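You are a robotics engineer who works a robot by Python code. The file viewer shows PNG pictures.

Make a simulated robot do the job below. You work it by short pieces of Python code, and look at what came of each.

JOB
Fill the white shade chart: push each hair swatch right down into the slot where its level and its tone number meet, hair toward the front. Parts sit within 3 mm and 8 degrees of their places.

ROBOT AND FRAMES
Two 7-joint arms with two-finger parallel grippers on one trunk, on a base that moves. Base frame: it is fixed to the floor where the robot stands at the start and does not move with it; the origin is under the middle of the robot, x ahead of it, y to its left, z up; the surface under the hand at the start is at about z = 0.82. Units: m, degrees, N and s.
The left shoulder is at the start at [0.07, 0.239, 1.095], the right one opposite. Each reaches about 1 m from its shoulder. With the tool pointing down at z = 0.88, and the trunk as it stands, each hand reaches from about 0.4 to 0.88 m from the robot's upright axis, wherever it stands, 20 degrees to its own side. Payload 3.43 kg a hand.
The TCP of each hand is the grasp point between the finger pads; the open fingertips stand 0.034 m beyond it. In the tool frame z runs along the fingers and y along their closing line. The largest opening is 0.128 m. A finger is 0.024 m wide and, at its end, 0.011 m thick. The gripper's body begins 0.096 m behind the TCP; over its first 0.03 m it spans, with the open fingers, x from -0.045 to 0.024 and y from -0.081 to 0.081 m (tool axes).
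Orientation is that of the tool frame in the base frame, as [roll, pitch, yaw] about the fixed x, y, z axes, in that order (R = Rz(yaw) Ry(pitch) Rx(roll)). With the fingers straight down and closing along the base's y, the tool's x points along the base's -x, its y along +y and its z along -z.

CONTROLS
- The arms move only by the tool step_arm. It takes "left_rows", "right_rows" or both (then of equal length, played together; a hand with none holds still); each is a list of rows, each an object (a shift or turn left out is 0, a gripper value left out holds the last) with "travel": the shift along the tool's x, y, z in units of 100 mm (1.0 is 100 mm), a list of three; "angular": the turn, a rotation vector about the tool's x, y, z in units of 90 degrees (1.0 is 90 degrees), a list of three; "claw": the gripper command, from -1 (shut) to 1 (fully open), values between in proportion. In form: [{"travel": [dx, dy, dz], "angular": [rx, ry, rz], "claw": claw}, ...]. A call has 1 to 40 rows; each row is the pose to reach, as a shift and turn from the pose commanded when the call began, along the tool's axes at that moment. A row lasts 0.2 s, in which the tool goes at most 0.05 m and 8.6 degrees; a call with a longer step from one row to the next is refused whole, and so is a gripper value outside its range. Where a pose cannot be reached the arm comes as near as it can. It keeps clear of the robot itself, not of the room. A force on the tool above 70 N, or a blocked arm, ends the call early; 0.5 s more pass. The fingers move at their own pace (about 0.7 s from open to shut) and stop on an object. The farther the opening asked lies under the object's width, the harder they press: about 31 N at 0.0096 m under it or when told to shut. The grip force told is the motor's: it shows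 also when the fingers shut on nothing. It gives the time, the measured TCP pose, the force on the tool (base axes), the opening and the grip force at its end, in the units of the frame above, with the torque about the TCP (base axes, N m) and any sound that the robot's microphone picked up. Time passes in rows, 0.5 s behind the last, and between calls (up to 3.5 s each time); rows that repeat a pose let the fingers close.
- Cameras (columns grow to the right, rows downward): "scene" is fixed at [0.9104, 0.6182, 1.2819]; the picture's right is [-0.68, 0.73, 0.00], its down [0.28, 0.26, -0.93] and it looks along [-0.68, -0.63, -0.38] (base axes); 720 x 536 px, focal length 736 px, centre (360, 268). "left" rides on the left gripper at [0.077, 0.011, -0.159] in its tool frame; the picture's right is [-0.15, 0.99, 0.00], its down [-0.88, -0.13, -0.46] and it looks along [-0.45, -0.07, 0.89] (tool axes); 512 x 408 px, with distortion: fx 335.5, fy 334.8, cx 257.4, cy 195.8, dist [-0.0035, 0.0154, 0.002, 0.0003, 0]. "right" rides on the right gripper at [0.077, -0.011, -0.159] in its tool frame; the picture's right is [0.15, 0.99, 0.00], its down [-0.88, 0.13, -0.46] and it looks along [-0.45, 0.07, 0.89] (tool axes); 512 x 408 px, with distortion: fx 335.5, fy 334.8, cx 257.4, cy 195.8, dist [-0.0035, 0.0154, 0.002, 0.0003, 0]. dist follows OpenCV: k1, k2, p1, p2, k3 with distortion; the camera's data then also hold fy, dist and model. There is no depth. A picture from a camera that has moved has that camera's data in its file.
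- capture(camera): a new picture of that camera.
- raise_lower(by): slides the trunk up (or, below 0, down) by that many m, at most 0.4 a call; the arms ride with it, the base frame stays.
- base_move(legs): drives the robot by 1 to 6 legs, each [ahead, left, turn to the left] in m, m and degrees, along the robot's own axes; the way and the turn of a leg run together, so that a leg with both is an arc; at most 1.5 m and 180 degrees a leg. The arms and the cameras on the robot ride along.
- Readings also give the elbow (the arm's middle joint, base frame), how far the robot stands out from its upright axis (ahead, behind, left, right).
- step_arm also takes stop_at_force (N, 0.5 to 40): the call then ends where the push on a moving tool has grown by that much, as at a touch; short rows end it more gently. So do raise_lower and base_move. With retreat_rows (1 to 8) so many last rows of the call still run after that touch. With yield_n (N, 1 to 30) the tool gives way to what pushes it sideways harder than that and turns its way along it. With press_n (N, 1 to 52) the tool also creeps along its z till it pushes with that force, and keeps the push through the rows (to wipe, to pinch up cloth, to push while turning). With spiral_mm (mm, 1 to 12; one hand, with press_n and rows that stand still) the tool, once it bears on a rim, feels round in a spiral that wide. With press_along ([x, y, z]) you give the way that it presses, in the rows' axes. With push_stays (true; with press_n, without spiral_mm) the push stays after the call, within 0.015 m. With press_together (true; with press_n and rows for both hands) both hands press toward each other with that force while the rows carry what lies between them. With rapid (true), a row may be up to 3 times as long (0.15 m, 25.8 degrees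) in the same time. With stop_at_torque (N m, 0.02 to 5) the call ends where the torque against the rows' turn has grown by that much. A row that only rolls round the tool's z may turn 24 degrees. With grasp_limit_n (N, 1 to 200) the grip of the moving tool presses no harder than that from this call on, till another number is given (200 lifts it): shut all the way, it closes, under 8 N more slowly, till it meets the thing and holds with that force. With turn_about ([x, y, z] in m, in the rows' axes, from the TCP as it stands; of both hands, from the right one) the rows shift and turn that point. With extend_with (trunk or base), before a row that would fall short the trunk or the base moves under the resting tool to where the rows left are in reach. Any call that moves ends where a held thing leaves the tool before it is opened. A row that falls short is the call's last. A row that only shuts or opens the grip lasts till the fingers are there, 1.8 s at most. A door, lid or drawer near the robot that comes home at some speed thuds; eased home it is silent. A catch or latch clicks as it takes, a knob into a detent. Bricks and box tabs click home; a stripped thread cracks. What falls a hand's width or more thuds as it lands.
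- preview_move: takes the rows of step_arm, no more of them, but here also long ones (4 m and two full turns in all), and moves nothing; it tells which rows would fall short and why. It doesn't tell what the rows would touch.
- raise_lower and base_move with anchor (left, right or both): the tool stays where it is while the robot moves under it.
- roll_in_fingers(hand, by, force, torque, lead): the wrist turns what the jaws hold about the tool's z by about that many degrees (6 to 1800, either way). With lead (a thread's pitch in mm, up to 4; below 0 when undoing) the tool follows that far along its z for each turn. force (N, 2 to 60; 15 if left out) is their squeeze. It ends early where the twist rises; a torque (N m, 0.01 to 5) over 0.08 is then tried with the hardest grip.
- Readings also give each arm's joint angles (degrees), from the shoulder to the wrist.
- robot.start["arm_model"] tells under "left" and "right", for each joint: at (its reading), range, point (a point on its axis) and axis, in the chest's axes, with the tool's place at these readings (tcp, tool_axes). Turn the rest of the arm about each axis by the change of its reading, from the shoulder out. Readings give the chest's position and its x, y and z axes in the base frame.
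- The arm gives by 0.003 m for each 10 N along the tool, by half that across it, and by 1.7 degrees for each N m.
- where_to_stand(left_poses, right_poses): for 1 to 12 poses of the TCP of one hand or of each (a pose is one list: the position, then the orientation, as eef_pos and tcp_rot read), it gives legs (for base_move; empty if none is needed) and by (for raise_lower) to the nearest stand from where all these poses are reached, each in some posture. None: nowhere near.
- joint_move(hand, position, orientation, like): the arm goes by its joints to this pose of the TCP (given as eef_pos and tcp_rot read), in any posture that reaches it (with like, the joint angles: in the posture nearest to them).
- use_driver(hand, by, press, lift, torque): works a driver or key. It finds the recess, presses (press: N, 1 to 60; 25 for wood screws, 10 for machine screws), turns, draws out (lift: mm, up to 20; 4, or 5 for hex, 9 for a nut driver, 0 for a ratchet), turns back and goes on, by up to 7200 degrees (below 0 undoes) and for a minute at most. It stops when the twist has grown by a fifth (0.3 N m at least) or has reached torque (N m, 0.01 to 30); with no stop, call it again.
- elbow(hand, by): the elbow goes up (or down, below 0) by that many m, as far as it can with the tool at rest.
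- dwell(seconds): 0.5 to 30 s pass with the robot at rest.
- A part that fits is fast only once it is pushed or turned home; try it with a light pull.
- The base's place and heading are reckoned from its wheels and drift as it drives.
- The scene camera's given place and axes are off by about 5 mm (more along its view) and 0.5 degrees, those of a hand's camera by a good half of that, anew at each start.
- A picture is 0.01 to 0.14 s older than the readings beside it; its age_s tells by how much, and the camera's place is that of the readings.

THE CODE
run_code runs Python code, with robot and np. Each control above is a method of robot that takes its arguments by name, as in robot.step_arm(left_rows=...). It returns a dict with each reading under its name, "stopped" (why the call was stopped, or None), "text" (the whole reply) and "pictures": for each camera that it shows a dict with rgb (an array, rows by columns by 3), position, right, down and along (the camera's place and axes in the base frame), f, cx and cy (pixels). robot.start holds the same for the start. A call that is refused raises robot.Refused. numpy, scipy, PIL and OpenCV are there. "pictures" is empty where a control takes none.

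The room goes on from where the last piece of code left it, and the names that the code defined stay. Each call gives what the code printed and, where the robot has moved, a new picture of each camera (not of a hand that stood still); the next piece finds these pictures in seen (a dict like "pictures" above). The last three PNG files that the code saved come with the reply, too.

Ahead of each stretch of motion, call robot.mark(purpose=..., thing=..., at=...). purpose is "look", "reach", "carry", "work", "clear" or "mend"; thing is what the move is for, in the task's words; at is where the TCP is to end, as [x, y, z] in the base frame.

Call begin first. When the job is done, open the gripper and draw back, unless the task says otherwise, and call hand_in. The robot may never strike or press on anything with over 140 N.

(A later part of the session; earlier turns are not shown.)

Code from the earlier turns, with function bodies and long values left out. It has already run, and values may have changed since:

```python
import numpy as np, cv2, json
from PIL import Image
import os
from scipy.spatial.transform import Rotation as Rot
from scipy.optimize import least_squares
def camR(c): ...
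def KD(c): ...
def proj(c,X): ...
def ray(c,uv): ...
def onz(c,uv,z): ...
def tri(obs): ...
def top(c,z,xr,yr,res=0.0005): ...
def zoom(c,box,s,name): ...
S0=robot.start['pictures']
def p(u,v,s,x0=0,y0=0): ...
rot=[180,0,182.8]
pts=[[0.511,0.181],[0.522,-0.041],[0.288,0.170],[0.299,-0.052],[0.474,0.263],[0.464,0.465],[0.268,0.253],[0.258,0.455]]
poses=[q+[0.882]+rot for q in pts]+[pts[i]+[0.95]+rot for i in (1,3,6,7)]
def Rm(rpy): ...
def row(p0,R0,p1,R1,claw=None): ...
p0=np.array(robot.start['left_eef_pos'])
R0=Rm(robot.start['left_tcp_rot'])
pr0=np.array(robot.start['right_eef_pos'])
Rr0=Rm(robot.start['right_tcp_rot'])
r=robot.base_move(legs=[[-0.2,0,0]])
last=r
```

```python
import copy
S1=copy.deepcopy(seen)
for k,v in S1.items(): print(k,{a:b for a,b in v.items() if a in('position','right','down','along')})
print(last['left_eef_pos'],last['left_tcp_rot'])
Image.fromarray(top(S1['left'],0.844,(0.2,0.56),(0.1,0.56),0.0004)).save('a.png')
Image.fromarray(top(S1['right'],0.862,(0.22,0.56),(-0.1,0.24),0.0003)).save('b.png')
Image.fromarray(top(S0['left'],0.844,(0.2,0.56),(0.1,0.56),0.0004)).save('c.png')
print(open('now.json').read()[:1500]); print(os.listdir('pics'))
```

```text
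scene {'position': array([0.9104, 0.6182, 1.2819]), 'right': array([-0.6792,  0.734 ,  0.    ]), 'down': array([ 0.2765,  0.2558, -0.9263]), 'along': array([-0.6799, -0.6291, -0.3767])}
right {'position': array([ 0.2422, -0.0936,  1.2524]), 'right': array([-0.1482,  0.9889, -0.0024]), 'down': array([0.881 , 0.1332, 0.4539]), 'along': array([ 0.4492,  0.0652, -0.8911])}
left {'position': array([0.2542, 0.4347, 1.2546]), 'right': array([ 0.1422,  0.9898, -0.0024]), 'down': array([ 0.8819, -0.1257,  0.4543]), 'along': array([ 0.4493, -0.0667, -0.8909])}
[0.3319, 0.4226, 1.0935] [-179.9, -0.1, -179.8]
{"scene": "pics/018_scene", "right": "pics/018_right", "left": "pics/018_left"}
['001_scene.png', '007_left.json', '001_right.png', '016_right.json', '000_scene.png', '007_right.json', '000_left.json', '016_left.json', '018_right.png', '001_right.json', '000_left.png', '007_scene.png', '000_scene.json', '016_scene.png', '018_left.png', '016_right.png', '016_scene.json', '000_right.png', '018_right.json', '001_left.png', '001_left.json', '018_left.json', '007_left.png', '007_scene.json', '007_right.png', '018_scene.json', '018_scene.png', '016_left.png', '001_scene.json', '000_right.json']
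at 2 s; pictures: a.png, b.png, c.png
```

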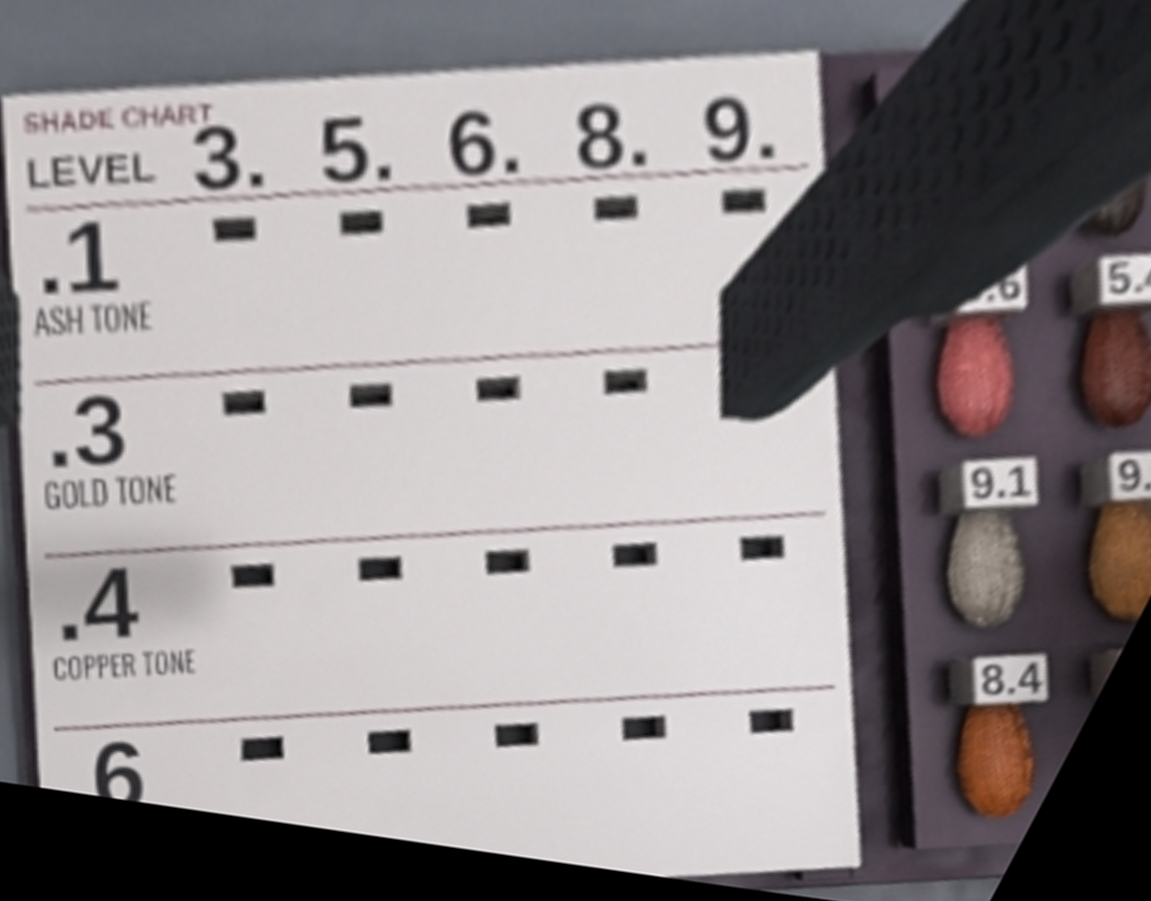

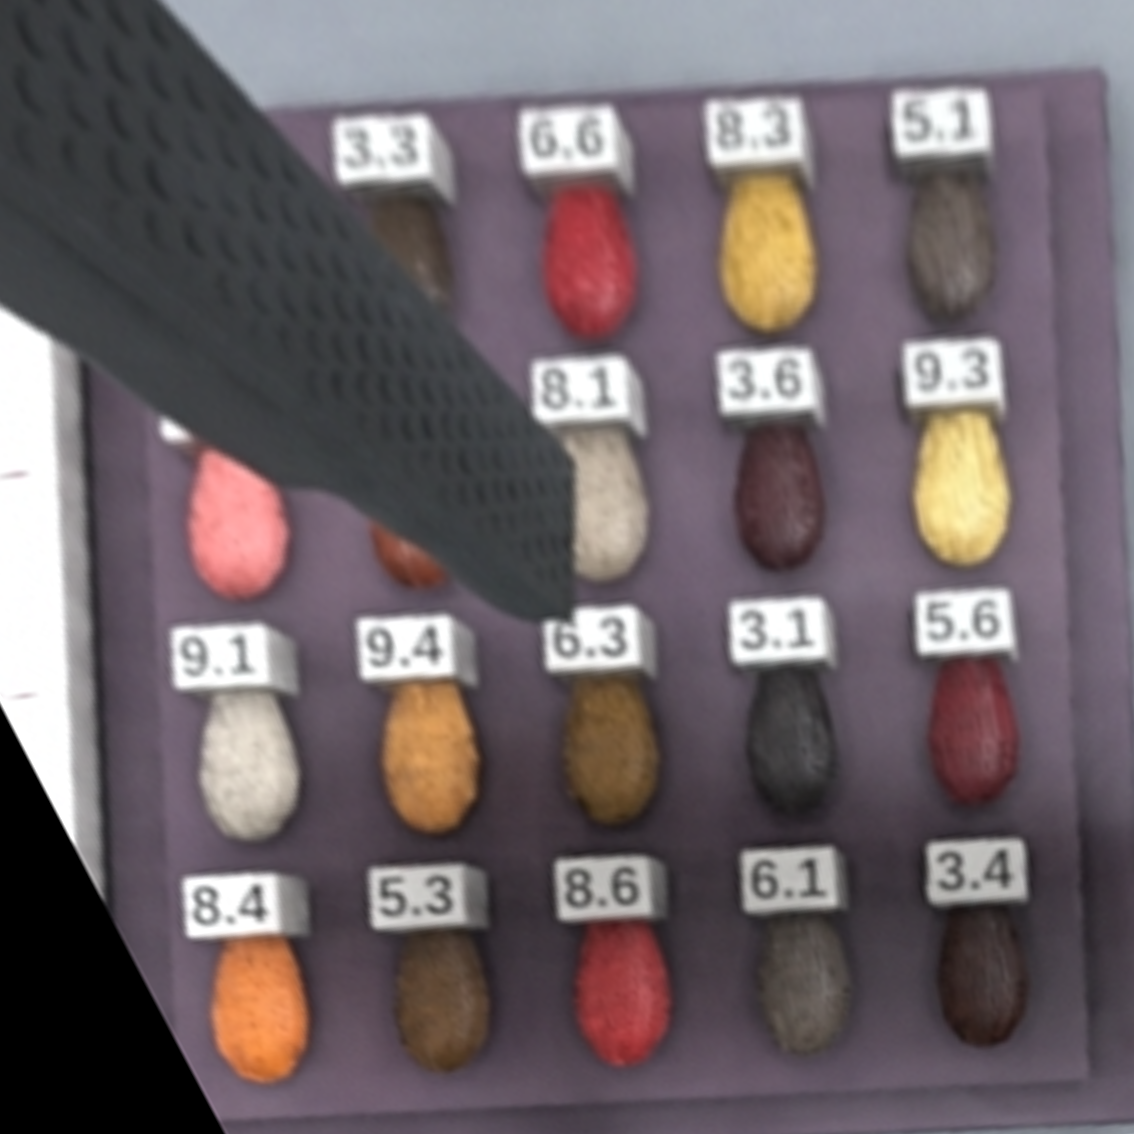

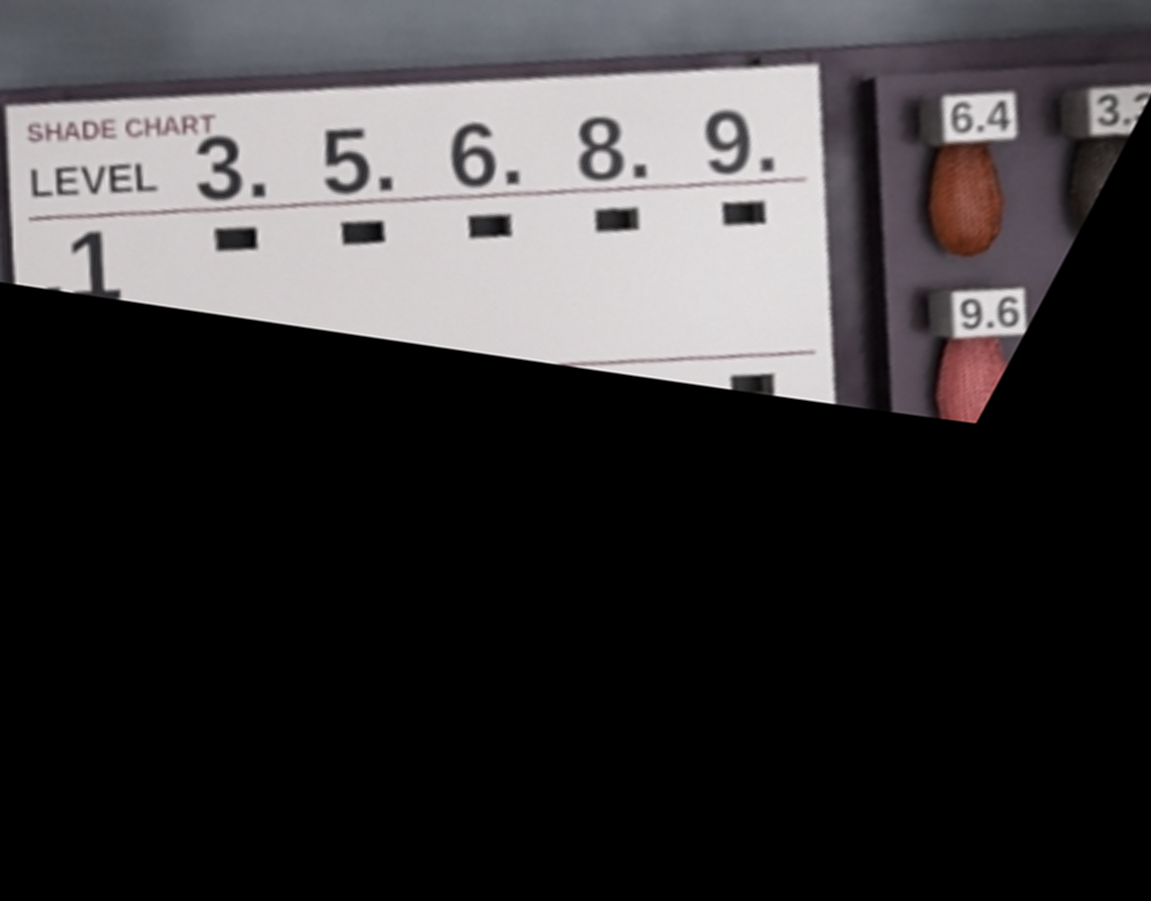

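```python
TRAY=[['6.4','3.3','6.6','8.3','5.1'],['9.6','5.4','8.1','3.6','9.3'],['9.1','9.4','6.3','3.1','5.6'],['8.4','5.3','8.6','6.1','3.4']]
LEV='35689';TON='1346'
def claw_of(w): return w/0.064-1
def rounded(pts,rad):
    pts=[np.array(q,float) for q in pts]; out=[pts[0]]
    for i in range(1,len(pts)-1):
        a,b,c=pts[i-1],pts[i],pts[i+1]
        ra,rc=(rad[i-1] if isinstance(rad,list) else (rad,rad))
        la,lc=np.linalg.norm(a-b),np.linalg.norm(c-b)
        ra=min(ra,la*(1 if i==1 else .5));rc=min(rc,lc*(1 if i==len(pts)-2 else .5))
        s=b+(a-b)/la*ra;e=b+(c-b)/lc*rc
        for t in np.linspace(0,1,25): out.append((1-t)**2*s+2*t*(1-t)*b+t*t*e)
    out.append(pts[-1]); return np.array(out)
def timed(curve,vmax=0.042,acc=0.014,n=None):
    d=np.r_[0,np.cumsum(np.linalg.norm(np.diff(curve,axis=0),axis=1))];L=d[-1]
    def prof(n):
        k=np.arange(n); return np.minimum(np.minimum((k+0.6)*acc,(n-k-0.5)*acc),vmax)
    if n is None:
        n=1
        while prof(n).sum()<L: n+=1
    v=prof(n); s=np.cumsum(v)/v.sum()
    return np.array([np.interp(s*L,d,curve[:,i]) for i in range(3)]).T,s
def mkrows(p0,R0,P,s,R1,claws=None):
    rv=(R0.inv()*R1).as_rotvec(); rows=[]
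    for i,(q,f) in enumerate(zip(P,s)):
        rows.append(row(p0,R0,q,R0*Rot.from_rotvec(rv*f),None if claws is None else claws[i]))
    return rows
LOG=[]
def rec(r,tag):
    global last
    last=r
    LOG.append(dict(tag=tag,p=np.array(r['left_eef_pos']),rot=np.array(r['left_tcp_rot']),cmd=(cp.copy(),cR),pics=r['pictures'],w=r['left_grip_width'],F=np.array(r['left_contact_force']),text=r['text']))
    e=(Rm(r['left_tcp_rot'])*cR.inv()).as_rotvec()*180/np.pi
    extra=[l for l in r['text'].split('\n') if not l.startswith(('clock','left_','right_','trunk','robot x','stands','chest'))]
    print(f"[{len(LOG)-1}] {tag} t={r['clock']} p={r['left_eef_pos']} p-cmd={np.round((np.array(r['left_eef_pos'])-cp)*1e3,1)} drot={np.round(e,1)} F={r['left_contact_force']} T={r['left_torque']} w={r['left_grip_width']} g={r['left_finger_force']} stop={r['stopped']}",*extra)
cp=np.array([0.3317,0.4232,1.0945]); cR=Rm([180,0,180.2])
RW=Rm([180,0,183.0])
tgt=np.array([0.513,0.181,0.935])
P,s=timed(rounded([cp,tgt+[0,0,0.05],tgt],[(0.12,0.05)]))
n=len(P)
rows=mkrows(cp,cR,P,s,RW,claws=[1+(claw_of(0.038)-1)*min(1,(i+1)/(n-3)) for i in range(n)])
pr=np.array(last['right_eef_pos']);Rr=Rm(last['right_tcp_rot'])
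Pr,sr=timed(np.array([pr,[0.30,-0.37,1.092]]),n=n)
rr=mkrows(pr,Rr,Pr,sr,Rr)
print(n,robot.preview_move(left_rows=rows,right_rows=rr)['text'])
robot.mark(purpose="reach",thing="hair swatch 6.4",at=[0.513,0.181,0.882])
r=robot.step_arm(left_rows=rows,right_rows=rr)
cp=tgt.copy();cR=RW
rec(r,'hover 6.4');print(r['text'])
```

```text
12 every row is in reach
[0] hover 6.4 t=6.3 p=[0.5119, 0.1806, 0.9354] p-cmd=[-1.1 -0.4  0.4] drot=[-0.   0.  -0.1] F=[-0.3, 0.4, -0.1] T=[0.03, 0.01, -0.02] w=0.0376 g=0.2 stop=None left joints allow a turn about the tool's z of: [220.0, -120.0] right joints allow a turn about the tool's z of: [310.0, -40.0]
clock: 6.3
left_eef_pos: [0.5119, 0.1806, 0.9354]
left_tcp_rot: [180.0, 0.0, -177.1]
left_contact_force: [-0.3, 0.4, -0.1]
left_torque: [0.03, 0.01, -0.02]
left_grip_width: 0.0376
left_finger_force: 0.2
left_joint angles: [100.4, 28.0, -95.6, 76.8, 98.9, -91.1, 51.1]
left_elbow: [0.2585, 0.4097, 1.1612]
right_eef_pos: [0.2976, -0.372, 1.093]
right_tcp_rot: [-180.0, -0.1, -179.8]
right_contact_force: [0.0, 1.1, 0.8]
right_torque: [-0.03, 0.01, 0.01]
right_grip_width: 0.1279
right_finger_force: 0.2
right_joint angles: [119.7, 61.3, -90.1, 109.7, -67.1, 109.1, -127.7]
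right_elbow: [0.0776, -0.6017, 1.2082]
left joints allow a turn about the tool's z of: [220.0, -120.0]
right joints allow a turn about the tool's z of: [310.0, -40.0]
trunk travel left (down, up): [-0.575, 0.365]
robot x, y, heading: [-0.1941, -0.0027, 0.3]
stands out: [0.765, 0.299, 0.489, 0.674]
chest position: [-0.193, -0.0031, 1.0938]
chest axes: [[1.0, 0.0028, -0.0042], [-0.0028, 1.0, 0.0009], [0.0042, -0.0009, 1.0]]
at 6 s; pictures: scene, right, left
```

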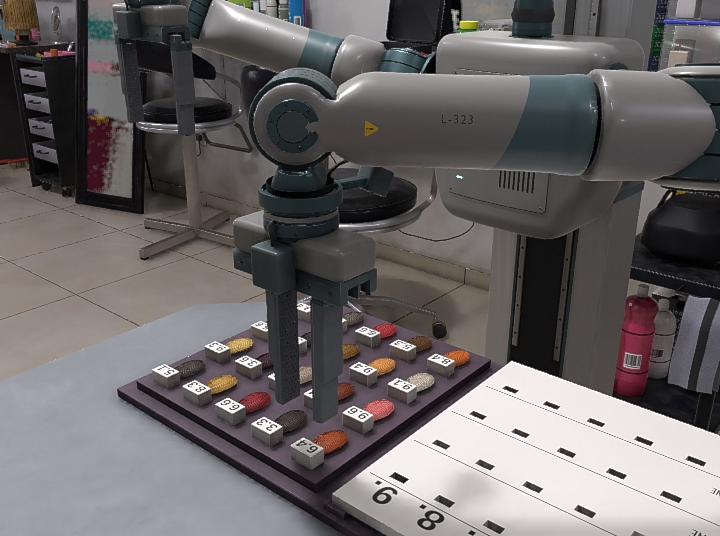

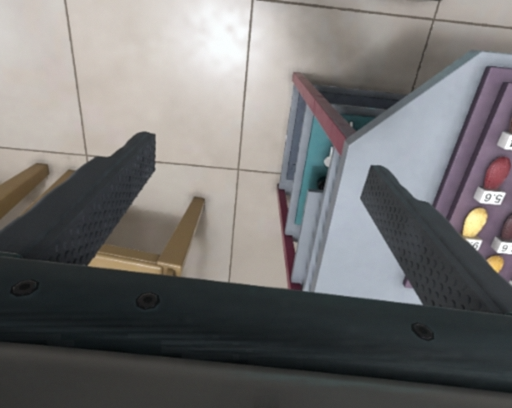

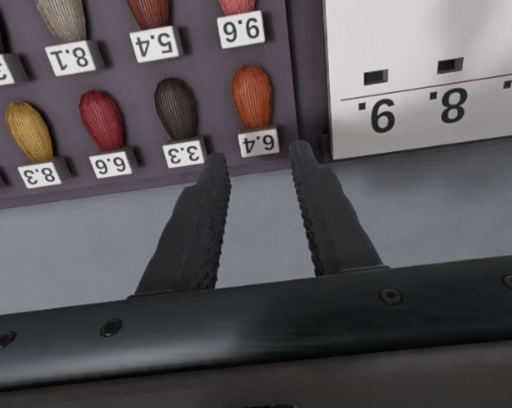

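```python
S2=copy.deepcopy(seen)
print({a:b for a,b in S2['left'].items() if a!='rgb'})
print(LOG[0]['pics'].keys(), {a:b for a,b in LOG[0]['pics']['left'].items() if a!='rgb'})
zoom(S2['left'],(160,100,360,240),8,'a.png')
zoom(S2['scene'],(240,330,390,480),8,'b.png')
Image.fromarray(top(S2['left'],0.861,(0.41,0.56),(0.0,0.36),0.00025)).save('c.png')
```

```text
{'position': array([0.4335, 0.1879, 1.0958]), 'right': array([ 9.460e-02,  9.955e-01, -1.000e-04]), 'down': array([ 0.8863, -0.0841,  0.4553]), 'along': array([ 0.4533, -0.0432, -0.8903]), 'f': 335.5, 'cx': 257.4, 'cy': 195.8, 'fy': 334.8, 'dist': array([-0.0035,  0.0154,  0.002 ,  0.0003,  0.    ]), 'model': 'radial', 'age_s': 0.022}
Traceback (most recent call last):
  File "code9", line 4, in <module>
    print(LOG[0]['pics'].keys(), {a:b for a,b in LOG[0]['pics']['left'].items() if a!='rgb'})
                                                 ~~~~~~~~~~~~~~^^^^^^^^
KeyError: 'left'
at 6 s; pictures: none, as the robot has not moved
```

```python
zoom(S2['left'],(160,100,360,240),8,'a.png')
zoom(S2['scene'],(240,330,390,480),8,'b.png')
Image.fromarray(top(S2['left'],0.861,(0.41,0.56),(0.0,0.36),0.00025)).save('c.png')
c=robot.capture(camera='left');print(c.keys(),c['text']);print({a:b for a,b in c['pictures']['left'].items() if a!='rgb'})
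```

```text
dict_keys(['stopped', 'text', 'taken', 'pictures']) taken
{'position': array([0.4335, 0.1879, 1.0958]), 'right': array([ 9.460e-02,  9.955e-01, -1.000e-04]), 'down': array([ 0.8863, -0.0841,  0.4553]), 'along': array([ 0.4533, -0.0432, -0.8903]), 'f': 335.5, 'cx': 257.4, 'cy': 195.8, 'fy': 334.8, 'dist': array([-0.0035,  0.0154,  0.002 ,  0.0003,  0.    ]), 'model': 'radial', 'age_s': 0.022}
at 6 s; pictures: a.png, b.png, c.png
```

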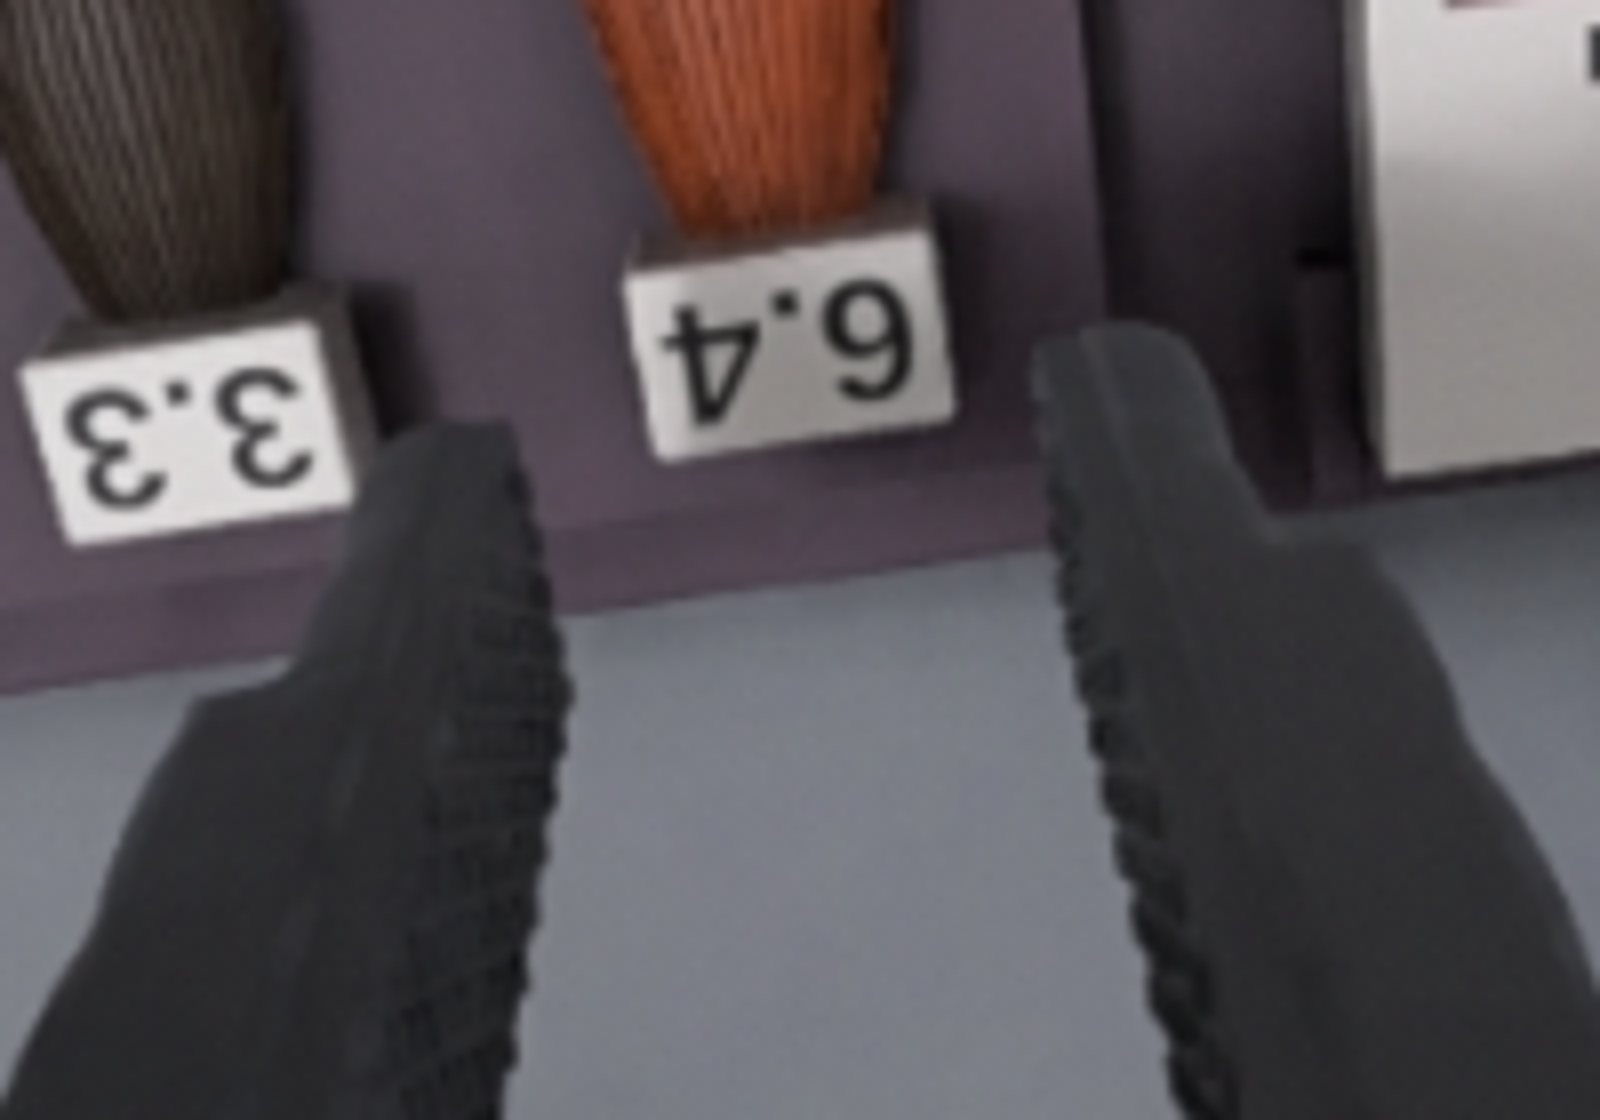

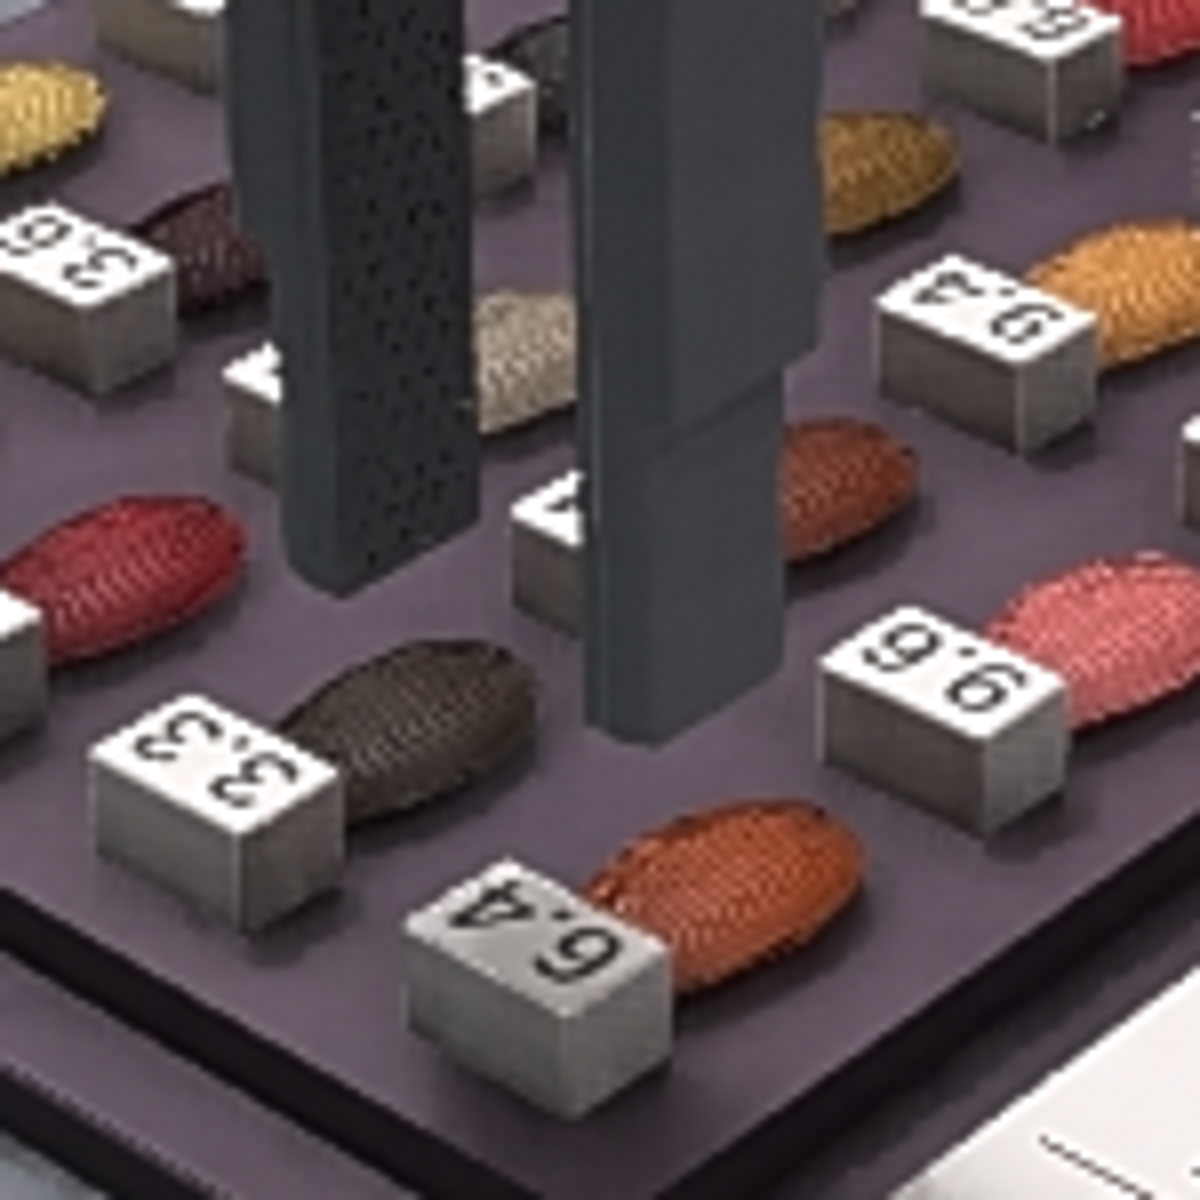

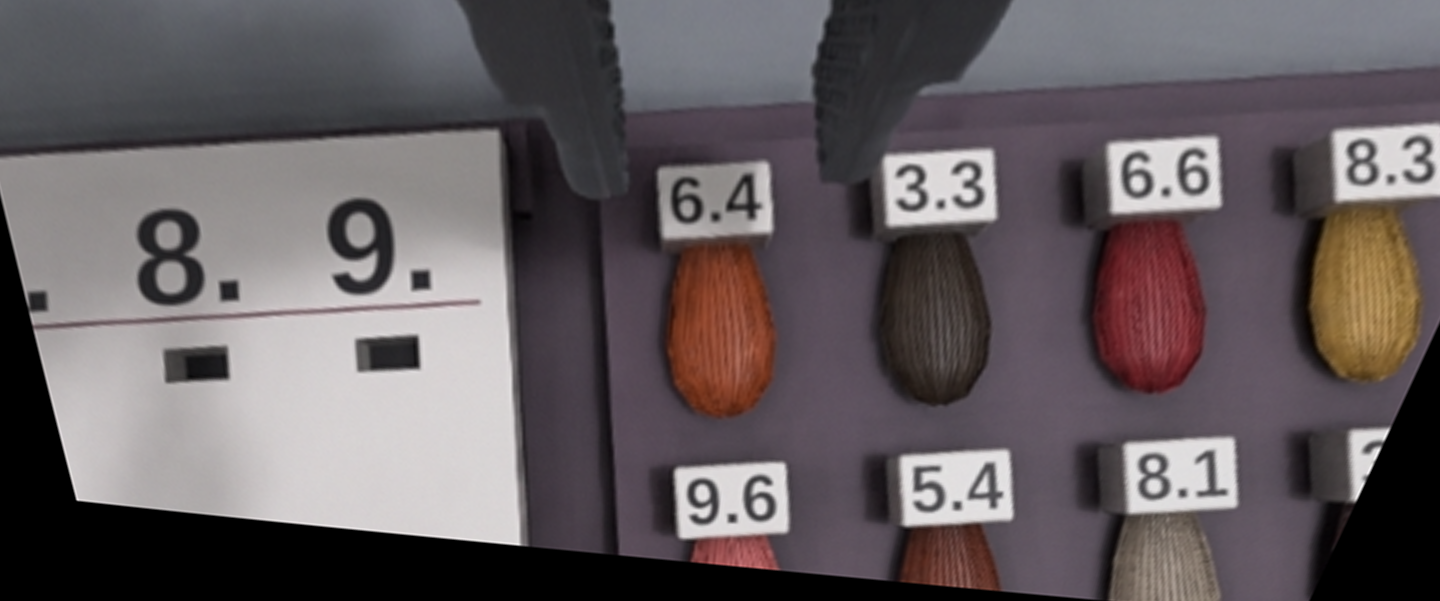

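```python
from scipy.ndimage import gaussian_filter1d, map_coordinates
def rz(a): a=np.radians(a);return np.array([[np.cos(a),-np.sin(a),0],[np.sin(a),np.cos(a),0],[0,0,1]])
def patch(c,C,yaw,hx,hy,res=0.0001,chan=None):
    a=np.arange(-hx,hx+res/2,res);b=np.arange(-hy,hy+res/2,res)
    A,B=np.meshgrid(a,b,indexing='ij')
    X=np.c_[A.ravel(),B.ravel(),np.zeros(A.size)]@rz(yaw).T+C
    uv=proj(c,X).reshape(A.shape+(2,)).astype(np.float32)
    H,W=c['rgb'].shape[:2]
    ok=(uv[...,0]>0.5)&(uv[...,0]<W-1.5)&(uv[...,1]>0.5)&(uv[...,1]<H-1.5)
    g=c['rgb'].astype(np.float32).min(2) if chan is None else chan
    return cv2.remap(g,uv[...,0],uv[...,1],cv2.INTER_CUBIC),a,b,ok
def rectfit(c,C,yaw,sx,sy,sign,srch=0.003,res=0.0001):
    """sign=+1 bright inside. returns centre (3D in the plane), size, yaw, quality"""
    m=srch+0.0015
    g,a,b,ok=patch(c,C,yaw,sx/2+m,sy/2+m,res)
    if not ok[15:-15,15:-15].all(): return None
    g=g*sign
    gx=gaussian_filter1d(g,3,axis=0,order=1);gy=gaussian_filter1d(g,3,axis=1,order=1)
    # coarse: best shift of the outline
    nx,ny=int(round(sx/res)),int(round(sy/res))
    bx=cv2.blur(gx,(ny-10,1));by=cv2.blur(gy,(1,nx-10))
    ci,cj=len(a)//2,len(b)//2;k=int(srch/res)
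    I,J=np.meshgrid(np.arange(ci-k,ci+k+1),np.arange(cj-k,cj+k+1),indexing='ij')
    sc=np.minimum(bx[I-nx//2,J],-bx[I+nx//2,J])+np.minimum(by[I,J-ny//2],-by[I,J+ny//2])+0.3*(bx[I-nx//2,J]-bx[I+nx//2,J]+by[I,J-ny//2]-by[I,J+ny//2])
    t=np.unravel_index(sc.argmax(),sc.shape);i0,j0=I[t],J[t]
    def peak(prof,c0,w=9):
        lo=max(c0-w,1);hi=min(c0+w+1,len(prof)-1)
        i=lo+prof[lo:hi].argmax();d=prof[i-1]-2*prof[i]+prof[i+1]
        return i+(0.5*(prof[i-1]-prof[i+1])/d if d<0 else 0),prof[i]
    E=[];Q=[];SL=[]
    for e,(G,c0,o0,n,sg) in enumerate([(gx,i0-nx//2,j0,ny,1),(gx,i0+nx//2,j0,ny,-1),(gy.T,j0-ny//2,i0,nx,1),(gy.T,j0+ny//2,i0,nx,-1)]):
        h=int(n*0.38)
        p1,q1=peak(sg*G[:,o0-h:o0].mean(1),c0);p2,q2=peak(sg*G[:,o0:o0+h].mean(1),c0)
        E.append((p1+p2)/2);Q.append(min(q1,q2));SL.append((p2-p1)/h)
    ax=a[0]+np.array(E[:2])*res;by_=b[0]+np.array(E[2:])*res
    cen=C+rz(yaw)@np.array([ax.mean(),by_.mean(),0])
    return dict(C=cen,uv=proj(c,cen)[0],sx=ax[1]-ax[0],sy=by_[1]-by_[0],yaw=yaw-np.degrees(np.mean(SL[:2])),q=min(Q),Q=np.round(Q,1))
G=dict(ch=np.array([0.4795,0.2625,0.844,3.05,0.0693,0.051]),tr=np.array([0.5135,0.181,0.861,3.05,0.0748,0.056]))
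def slot(i,j,g=None):  # i tone row (0 far), j 0=level 9 .. 4=level 3
    g=G['ch'] if g is None else g
    return g[:3]+rz(g[3])@np.array([-i*g[4],j*g[5],0])
def blk(i,j,g=None):
    g=G['tr'] if g is None else g
    return g[:3]+rz(g[3])@np.array([-i*g[4],-j*g[5],0])
def detect(c,off=(0,0,0),srch=0.004,show=None,scale=3):
    out=[];off=np.array(off,float)
    for kind,f,sx,sy,sg in (('s',slot,0.009,0.017,-1),('b',blk,0.018,0.028,1)):
        for i in range(4):
            for j in range(5):
                d=rectfit(c,f(i,j)+off,3.0,sx,sy,sg,srch)
                if d and d['q']>2.0 and abs(d['sx']-sx)<0.0015 and abs(d['sy']-sy)<0.0015:
                    d.update(kind=kind,i=i,j=j,d=d['C']-f(i,j)-off);out.append(d)
    return out
DET={}
for nm,c,off in (('L0',S0['left'],(-0.004,0,0)),('L1',S1['left'],(0,0,0)),('L2',S2['left'],(-0.003,0,0)),('R0',S0['right'],(-0.002,0,0)),('R1',S1['right'],(0,0,0)),('SC',S1['scene'],(-0.004,0,0))):
    DET[nm]=detect(c,off,0.006)
    print(nm)
    for d in DET[nm]: print('  ',d['kind'],d['i'],d['j'],np.round(d['d'][:2]*1e3,1),round(d['sx']*1e3,1),round(d['sy']*1e3,1),round(d['yaw'],1),d['Q'])
```

```text
L0
   s 0 0 [-0.6  0.1] 8.7 16.6 2.4 [8.7 9.  8.2 8.3]
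   s 0 1 [-0.5 -0.1] 8.6 16.9 2.2 [8.8 8.7 7.6 7.9]
   s 0 2 [-0.4 -0.2] 8.6 16.7 2.2 [8.8 8.4 8.1 9.3]
   s 0 3 [-0.3 -0.4] 8.5 16.6 2.4 [8.9 8.8 8.8 9.1]
   s 0 4 [-0.1 -0.5] 8.5 16.4 2.1 [8.8 8.8 9.7 7.1]
   b 0 0 [ 1.2 -1.6] 17.8 27.8 3.8 [7.8 7.2 6.8 6.2]
L1
   s 0 0 [0.3 0.2] 8.4 16.7 0.3 [5.8 5.3 6.1 6.2]
   s 0 1 [0.2 0.3] 8.6 16.8 2.5 [6.1 5.4 6.3 6.1]
   s 0 2 [0.  0.2] 8.5 16.7 4.1 [6.9 6.3 6.5 6.3]
   s 0 3 [-0.2  0.3] 8.4 16.4 4.7 [6.3 5.8 6.4 6.3]
   s 0 4 [-0.1 -0. ] 8.4 16.4 1.6 [6.  5.4 6.  6.6]
   s 1 1 [0.1 0.2] 8.6 16.6 3.4 [7.3 5.9 6.7 6.7]
   s 1 2 [-0.2  0.2] 8.6 16.9 3.1 [6.8 6.9 5.1 7.7]
   s 1 3 [-0.2  0.3] 8.5 16.3 2.7 [7.1 5.9 6.9 7.4]
   s 1 4 [-0.3 -0. ] 8.7 16.2 3.6 [6.9 6.9 7.9 6.2]
   s 2 0 [-0.   0.2] 8.5 16.9 3.1 [8.9 7.6 7.8 7.5]
   s 2 1 [-0.2  0.2] 8.5 17.1 3.5 [7.7 8.2 7.2 7.7]
   s 2 2 [-0.1  0.2] 8.7 17.0 3.4 [8.3 7.3 6.7 7.6]
   s 2 3 [-0.3  0.3] 8.4 16.5 2.9 [8.4 7.5 7.5 7.4]
   s 2 4 [-0.3  0.2] 8.5 16.2 2.7 [7.9 8.1 7.9 6.6]
   s 3 0 [-0.1  0.2] 8.5 16.8 3.1 [9.9 8.6 8.  8.6]
   s 3 1 [-0.2  0.2] 8.4 16.9 3.6 [9.8 8.7 7.7 7.9]
   s 3 2 [-0.3  0.2] 8.4 16.8 3.6 [9.6 8.7 7.4 8.7]
   s 3 3 [-0.3  0.2] 8.5 16.6 3.5 [9.6 9.  8.7 9.7]
   s 3 4 [-0.4  0.1] 8.4 16.4 3.5 [9.6 9.2 9.6 8. ]
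   b 1 1 [-1.1 -2.1] 18.0 28.0 2.9 [6.  6.  6.3 5.6]
   b 2 0 [-1.7 -1.6] 17.9 27.8 3.0 [6.2 6.6 6.5 5.4]
   b 3 0 [-2.3 -1.6] 17.9 27.8 3.2 [7.5 7.6 6.9 5.9]
L2
   s 0 0 [-2.   6.2] 8.9 16.9 2.8 [11.6 11.1 13.9 10. ]
   s 0 1 [-2.1  6.5] 8.9 17.1 3.5 [10.6  8.2 10.8  8.7]
   b 0 0 [-0.5  0.3] 18.0 28.1 3.5 [ 7.6  6.2 10.4  8.4]
   b 0 1 [-0.3  0. ] 17.9 27.6 3.6 [ 9.4  9.5 10.3  8.2]
   b 0 2 [-0.2 -0.2] 17.9 27.7 3.5 [ 9.3  9.6 10.4  8. ]
   b 0 3 [ 0.  -0.4] 17.9 27.8 3.3 [8.9 8.9 9.1 7.7]
   b 1 1 [-0.6 -0.1] 17.9 27.6 3.6 [12.5 10.8 11.5  9.3]
   b 1 2 [-0.5 -0.3] 17.9 27.8 3.5 [10.6 10.6 10.6  8.6]
R0
   b 0 0 [-0.4  1.7] 18.2 28.3 2.6 [6.6 6.5 3.8 6.4]
   b 0 1 [-1.   1.8] 18.2 28.0 2.5 [6.7 6.5 4.2 6.6]
   b 0 2 [-1.6  1.9] 18.3 28.0 2.9 [5.7 5.8 3.8 6.1]
   b 0 3 [-2.1  2.1] 18.2 28.0 2.4 [5.2 5.7 3.4 6.2]
   b 0 4 [-2.6  1.7] 18.3 29.1 3.2 [5.5 6.1 4.8 6.4]
   b 1 1 [-1.1  2.4] 18.2 28.2 2.7 [8.4 8.8 4.5 7.3]
   b 1 2 [-1.7  2.5] 18.1 28.0 2.6 [7.6 8.4 4.7 7.5]
   b 1 3 [-2.3  2.6] 18.4 28.0 2.7 [9.2 7.7 4.2 7.4]
   b 1 4 [-2.7  2.5] 18.1 29.0 3.3 [6.6 7.3 5.5 7.7]
R1
   b 0 1 [-0.3  0.9] 19.3 28.6 0.8 [5.2 4.7 3.3 5.2]
   b 0 2 [-0.4  0.7] 18.8 29.0 2.9 [4.5 4.1 2.9 5.3]
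   b 0 3 [-0.9  0.7] 19.1 28.6 4.9 [4.5 4.  3.8 5.2]
   b 0 4 [-1.2  0.4] 19.2 29.1 1.1 [5.  4.1 5.2 5.6]
   b 1 2 [-0.9  1.3] 18.5 28.4 2.1 [5.3 5.  3.3 5.8]
   b 1 3 [-1.3  1.2] 18.8 28.5 3.4 [5.2 5.5 3.1 5.7]
   b 1 4 [-1.6  1. ] 18.9 28.9 2.9 [5.1 5.5 5.9 5.7]
   b 2 0 [-0.5  1.8] 18.0 28.5 2.8 [6.3 6.1 3.6 6.1]
   b 2 1 [-0.8  1.9] 18.0 28.1 2.6 [6.6 6.6 4.3 6.2]
   b 2 2 [-1.   1.9] 18.3 28.0 1.7 [6.4 3.1 4.3 5.6]
   b 2 3 [-1.6  1.7] 18.3 28.6 3.8 [6.2 5.9 3.6 7. ]
   b 2 4 [-2.   1.6] 18.3 28.7 2.8 [6.6 5.5 5.8 7.1]
   b 3 0 [-0.7  2.3] 18.1 28.1 3.3 [7.8 7.9 4.2 7. ]
   b 3 1 [-1.2  2.4] 18.3 28.1 3.1 [5.9 6.3 3.4 6.3]
   b 3 2 [-1.4  2.4] 18.4 28.2 3.2 [5.7 6.2 3.3 6.1]
   b 3 3 [-1.9  2.4] 18.4 28.1 3.2 [5.  6.5 4.2 5.8]
SC
   s 0 0 [-0.9  1.5] 8.2 16.4 3.1 [13.  13.3 13.7 15.8]
   s 0 1 [-0.5  0.8] 8.3 16.7 3.5 [13.2 13.6 14.6 15.6]
   s 1 0 [0.2 2.5] 8.2 16.6 3.3 [10.7 10.9 11.7 13. ]
   s 1 1 [0.7 1.8] 8.3 16.8 2.2 [11.1 11.5 12.8 14.4]
   s 1 2 [1.1 1.2] 8.3 16.8 3.5 [11.1 12.  13.4 16.3]
   s 1 3 [1.6 0.6] 8.4 16.7 3.9 [11.6 12.7 14.  17.6]
   s 2 0 [1.5 3.5] 8.1 16.6 3.4 [ 9.9  9.8 12.  11.9]
   s 2 1 [1.9 2.9] 8.3 16.6 2.2 [ 9.9 10.1 11.2 15. ]
   s 2 2 [2.4 2.2] 8.2 16.7 2.7 [10.4 10.4 11.8 16.5]
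   s 2 3 [2.9 1.5] 8.2 16.8 2.5 [11.  11.2 13.4 16.9]
   s 2 4 [3.3 1. ] 8.3 16.7 2.5 [11.  11.6 16.6 17.7]
   s 3 0 [2.9 4.6] 8.1 16.5 2.2 [ 8.8  8.8 10.6 13.1]
   s 3 1 [3.3 3.9] 8.1 16.4 3.6 [ 9.1  8.5 11.8 13. ]
   s 3 2 [3.7 3.1] 8.1 16.8 3.4 [ 9.2  9.1 11.9 14.7]
   s 3 3 [4.2 2.5] 8.2 16.6 3.3 [ 9.6  9.6 13.7 17.3]
   s 3 4 [4.6 1.8] 8.2 16.6 2.3 [ 9.9  9.9 14.7 16.6]
   b 0 0 [6.4 2.8] 17.6 27.6 2.3 [11.9  9.5 11.4  8.4]
   b 0 1 [5.9 3.2] 17.6 27.7 3.2 [11.3  9.   9.9  8.4]
   b 0 2 [5.4 3.6] 17.6 27.7 3.4 [11.   9.1  9.4  8. ]
   b 0 3 [4.9 4.1] 17.6 28.3 3.0 [10.4  9.2  8.7  7.4]
   b 0 4 [4.4 4.5] 17.6 27.9 3.8 [9.7 8.7 4.7 6.5]
   b 1 1 [6.6 4.5] 17.6 27.8 2.2 [10.3  9.1  9.7  8.2]
   b 1 2 [6.1 4.8] 17.5 28.2 2.9 [8.7 9.  8.4 8. ]
   b 1 3 [5.6 5.3] 17.7 28.1 4.3 [9.6 8.6 8.  6.4]
   b 1 4 [5.1 5.9] 17.8 27.9 3.1 [8.  8.3 4.7 6.6]
   b 2 2 [7.  6.2] 17.0 27.9 1.5 [6.8 6.3 9.1 6.2]
   b 2 3 [6.4 6.7] 17.8 27.6 2.9 [8.8 7.4 7.5 6.2]
   b 2 4 [5.9 7.1] 17.7 27.8 3.1 [7.4 6.8 5.8 5.2]
   b 3 2 [6.6 7.3] 18.1 27.5 2.9 [2.1 2.5 5.6 4.5]
at 6 s; pictures: none, as the robot has not moved
```

```python
def tool_from_cam(c,hand='left'):
    # nominal camera in tool frame from the start data
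    return NOM[hand]
NOM={}
# nominal rotation camera->tool from exact-ish start data
for hand,Sx,rp in (('left',S2,LOG[0]['rot']),('right',S1,[-179.9,-0.2,-179.8])):
    Rc=camR(Sx[hand]); print(hand,np.round(Rc@Rm(rp).as_matrix(),4))
def nomcam(sg):
    al=np.array([-0.45,-0.07*sg,0.89]);ri=np.array([-0.15*sg,0.99,0.0]);dn=np.array([-0.88,-0.13*sg,-0.46])
    return ri,dn,al
for Sx,rp in ((S0,robot.start['left_tcp_rot']),(S1,[-179.9,-0.1,-179.8]),(S2,LOG[0]['rot'])):
    print(np.round(Rot.from_matrix(camR(Sx['left'])@Rm(rp).as_matrix()).as_euler('xyz',degrees=True),2))
```

```text
left [[-1.448e-01  9.895e-01  1.000e-04]
 [-8.809e-01 -1.289e-01 -4.553e-01]
 [-4.505e-01 -6.610e-02  8.903e-01]]
right [[ 0.1448  0.9895  0.0012]
 [-0.8799  0.1293 -0.4572]
 [-0.4525  0.0652  0.8894]]
[ -4.22  26.84 -99.3 ]
[ -4.29  26.79 -99.39]
[ -4.24  26.78 -99.34]
at 6 s; pictures: none, as the robot has not moved
```

```python
RCT={'left':np.array([[-.1448,.9895,0],[-.8809,-.1289,-.4553],[-.4505,-.0661,.8903]]),'right':np.array([[.1448,.9895,0],[-.8809,.1289,-.4553],[-.4505,.0661,.8903]])}
for k in RCT:
    U,_,Vt=np.linalg.svd(RCT[k]);RCT[k]=U@Vt
PCT={'left':np.array([0.077,0.011,-0.159]),'right':np.array([0.077,-0.011,-0.159])}
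def mkcam(c,pos,R):
    d=dict(c);d['position']=np.array(pos);d['right'],d['down'],d['along']=R;return d
def handcam(c,p,Rt,ex,hand='left'):
    Rct=RCT[hand]@Rot.from_rotvec(ex[3:]).as_matrix().T
    return mkcam(c,p+Rt@(PCT[hand]+ex[:3]),Rct@Rt.T)
def toolguess(c,hand='left'):
    Rt=camR(c).T@RCT[hand]; return c['position']-Rt@PCT[hand],Rt
V={}
def addview(nm,c,hand,ptcp,det,odo=False,extra=None):
    pg,Rg=toolguess(c,hand)
    V[nm]=dict(c=c,hand=hand,p=(pg+np.array(ptcp))/2,R=Rg,det=det,odo=odo,extra=extra or [])
addview('L0',S0['left'],'left',robot.start['left_eef_pos'],DET['L0'],True)
addview('R0',S0['right'],'right',robot.start['right_eef_pos'],DET['R0'],True)
addview('L1',S1['left'],'left',[0.3319,0.4226,1.0935],DET['L1'])
addview('R1',S1['right'],'right',[0.3192,-0.0826,1.0922],DET['R1'])
addview('L2',S2['left'],'left',LOG[0]['p'],DET['L2'])
# tool-frame points seen by the scene camera: (view, point in tool, uv)
SCT=[('L2',[-0.012,-0.019,0.034],p(340,599,8,240,330)),('L2',[0.012,-0.019,0.034],p(480,521,8,240,330)),('L2',[-0.012,0.019,0.034],p(588,724,8,240,330))]
LFT=[([0.012,-0.019,0.034],p(514,424,8,160,100)),([0.012,0.019,0.034],p(1032,343,8,160,100))]
def pts_of(det,ch,tr): return np.array([slot(d['i'],d['j'],ch) if d['kind']=='s' else blk(d['i'],d['j'],tr) for d in det])
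def unpack(x):
    o=dict(ch=x[0:6],tr=x[6:12],left=x[12:18],right=x[18:24],sc=x[24:30],odo=x[30:33])
    for k,nm in enumerate(V): o[nm]=x[33+6*k:39+6*k]
    return o
def viewpose(nm,o):
    v=V[nm];pp=v['p']+o[nm][:3];Rt=Rot.from_rotvec(o[nm][3:]).as_matrix()@v['R']
    if v['odo']:
        Z=rz(o['odo'][2]);pp=Z@pp+[o['odo'][0],o['odo'][1],0];Rt=Z@Rt
    return pp,Rt
def scenecam(o,c=None):
    c=S1['scene'] if c is None else c
    return mkcam(c,c['position']+o['sc'][:3],camR(c)@Rot.from_rotvec(o['sc'][3:]).as_matrix().T)
def resid(x,parts=False,fing=1.0):
    o=unpack(x);R={}
    for nm,v in V.items():
        pp,Rt=viewpose(nm,o);c=handcam(v['c'],pp,Rt,o[v['hand']],v['hand'])
        R[nm]=((proj(c,pts_of(v['det'],o['ch'],o['tr']))-[d['uv'] for d in v['det']])/(0.15 if v['hand']=='left' else 0.3)).ravel()
        R[nm+'p']=np.r_[o[nm][:3]/0.0006,o[nm][3:]/np.radians(0.05)]
    c=scenecam(o)
    R['SC']=((proj(c,pts_of(DET['SC'],o['ch'],o['tr']))-[d['uv'] for d in DET['SC']])/0.15).ravel()
    R['SCT']=np.concatenate([(proj(c,viewpose(nm,o)[0]+viewpose(nm,o)[1]@np.array(q))[0]-uv)/1.0*fing for nm,q,uv in SCT])
    c=handcam(S2['left'],np.zeros(3),np.eye(3),o['left'])
    R['LFT']=np.concatenate([(proj(c,q)[0]-uv)/np.array([0.7,1.5])*fing for q,uv in LFT])
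    R['pri']=np.r_[o['left'][:3]/0.002,o['left'][3:]/np.radians(0.3),o['right'][:3]/0.002,o['right'][3:]/np.radians(0.3),o['sc'][:3]/0.007,o['sc'][3:]/np.radians(0.5),o['odo'][:2]/0.005,o['odo'][2]/0.3]
    return R if parts else np.concatenate(list(R.values()))
def solve(x0=None,fing=1.0):
    if x0 is None: x0=np.r_[G['ch'],G['tr'],np.zeros(21)]
    x0=np.r_[x0,np.zeros(33+6*len(V)-len(x0))]
    s=least_squares(resid,x0,x_scale='jac',loss='soft_l1',f_scale=2,kwargs=dict(fing=fing))
    o=unpack(s.x);sd=unpack(np.sqrt(np.diag(np.linalg.inv(s.jac.T@s.jac))))
    np.set_printoptions(suppress=True,linewidth=160)
    for k in ('ch','tr'): print(k,np.round(o[k],4),'+-',np.round(sd[k],4))
    for k in ['left','right','sc']+list(V): print(k,np.round(o[k][:3]*1e3,1),np.round(np.degrees(o[k][3:]),2),'+-',np.round(sd[k][:3]*1e3,1))
    print('odo',o['odo'])
    R=resid(s.x,True);print({k:round(float(np.sqrt(np.mean(v**2))),2) for k,v in R.items()});print('SCT',np.round(R['SCT'],1),'LFT',np.round(R['LFT'],1))
    return s.x,o
X_,O=solve(fing=0.0)
X_,O=solve(X_)
```

```text
ch [0.4745 0.267  0.8514 2.9048 0.0678 0.0499] +- [0.0016 0.0016 0.0017 0.124  0.0002 0.0001]
tr [0.5105 0.1818 0.8622 2.9084 0.0748 0.0559] +- [0.0016 0.0016 0.0017 0.1268 0.0002 0.0001]
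left [-0.9  0.7 -0.1] [-0.11  0.11  0.21] +- [1.6 1.6 1.5]
right [ 0.6 -1.   0.1] [-0.07  0.04 -0.25] +- [1.6 1.7 1.5]
sc [-5.5  3.3 -0. ] [-0.09  0.29  0.46] +- [2.3 2.2 1.5]
L0 [ 0.   0.1 -0.2] [ 0.01 -0.    0.02] +- [0.5 0.5 0.4]
R0 [-0.  -0.2 -0.1] [-0.01  0.   -0.01] +- [0.5 0.5 0.5]
L1 [ 0.   0.1 -0.3] [0.02 0.01 0.02] +- [0.5 0.5 0.4]
R1 [-0.   0.1  0.1] [ 0.01 -0.    0.02] +- [0.5 0.5 0.5]
L2 [ 0.  -0.2  0.6] [-0.02 -0.   -0.04] +- [0.5 0.5 0.5]
odo [ 0.00136078 -0.00214154  0.18068192]
{'L0': 0.19, 'L0p': 0.23, 'R0': 0.28, 'R0p': 0.17, 'L1': 0.41, 'L1p': 0.32, 'R1': 0.19, 'R1p': 0.18, 'L2': 0.38, 'L2p': 0.6, 'SC': 0.67, 'SCT': 2.87, 'LFT': 2.71, 'pri': 0.48}
SCT [-1.8  3.7 -1.2  3.  -3.6  3. ] LFT [-1.8 -0.8 -5.1 -0. ]
ch [0.4755 0.2654 0.848  2.8781 0.0679 0.0499] +- [0.0007 0.0006 0.0008 0.1218 0.0002 0.0001]
tr [0.5115 0.1802 0.8587 2.8808 0.0748 0.0559] +- [0.0007 0.0006 0.0008 0.1244 0.0002 0.0001]
left [-1.8 -0.8  3.2] [-0.1   0.1   0.24] +- [0.6 0.4 0.7]
right [-0.  -2.2  2.7] [ 0.01  0.05 -0.21] +- [1.3 1.4 1.2]
sc [-4.   1.7 -3.2] [-0.09  0.29  0.43] +- [1.5 1.4 1. ]
L0 [ 0.   0.2 -0.1] [0.01 0.   0.02] +- [0.5 0.5 0.4]
R0 [ 0.  -0.3 -0.2] [-0.01  0.   -0.01] +- [0.5 0.5 0.5]
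L1 [ 0.   0.3 -0.2] [0.02 0.01 0.02] +- [0.5 0.5 0.4]
R1 [-0.   0.1 -0. ] [ 0.01 -0.    0.02] +- [0.5 0.5 0.5]
L2 [-0.  -0.4  0.7] [-0.02 -0.01 -0.04] +- [0.5 0.5 0.5]
odo [ 0.00155985 -0.0022162   0.18603823]
{'L0': 0.19, 'L0p': 0.23, 'R0': 0.3, 'R0p': 0.24, 'L1': 0.41, 'L1p': 0.34, 'R1': 0.23, 'R1p': 0.17, 'L2': 0.39, 'L2p': 0.64, 'SC': 0.66, 'SCT': 0.8, 'LFT': 0.71, 'pri': 0.7}
SCT [-0.1  0.7  0.5  0.1 -1.7 -0. ] LFT [ 0.8 -0.7 -0.9 -0.1]
at 6 s; pictures: none, as the robot has not moved
```

```python
G['ch']=O['ch'].copy();G['tr']=O['tr'].copy()
sc=scenecam(O)
T=onz(sc,p(575,1012,8,240,330),G['tr'][2])[0]
for h in (0.014,0.015,0.016,0.017): print(h,(proj(sc,T-[0,0,h])[0]-[240,330]+0.5)*8)
pp,Rt=viewpose('L2',O);print(pp,Rot.from_matrix(Rt).as_euler('xyz',degrees=True),blk(0,0))
cp=pp.copy(); cR=Rot.from_matrix(Rt)
RW=Rm([180,0,182.88])
ZG=0.881
tgt=np.r_[blk(0,0)[:2],ZG]
P,s=timed(np.array([cp,np.r_[tgt[:2],cp[2]-0.02],tgt]),vmax=0.02,acc=0.008)
rows=mkrows(cp,cR,P,np.minimum(1,s*2),RW)
r=robot.step_arm(left_rows=rows,stop_at_force=5)
cp=tgt.copy();cR=RW
rec(r,'down 6.4')
```

```text
0.014 [ 577.64897898 1110.93832454]
0.015 [ 577.83667065 1117.94853472]
0.016 [ 578.02416125 1124.95123476]
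0.017 [ 578.21145109 1131.94643671]
[0.51141098 0.18034807 0.93675627] [-179.97271018    0.00533985 -177.14071162] [0.51150469 0.18015584 0.8587365 ]
[1] down 6.4 t=9.1 p=[0.5115, 0.1804, 0.8792] p-cmd=[-0.   0.2 -1.8] drot=[-0.   0.1  0. ] F=[0.5, 0.5, -0.3] T=[-0.03, -0.01, 0.02] w=0.0376 g=0.0 stop=None left joints allow a turn about the tool's z of: [220.0, -120.0]
at 9 s; pictures: scene, left
```

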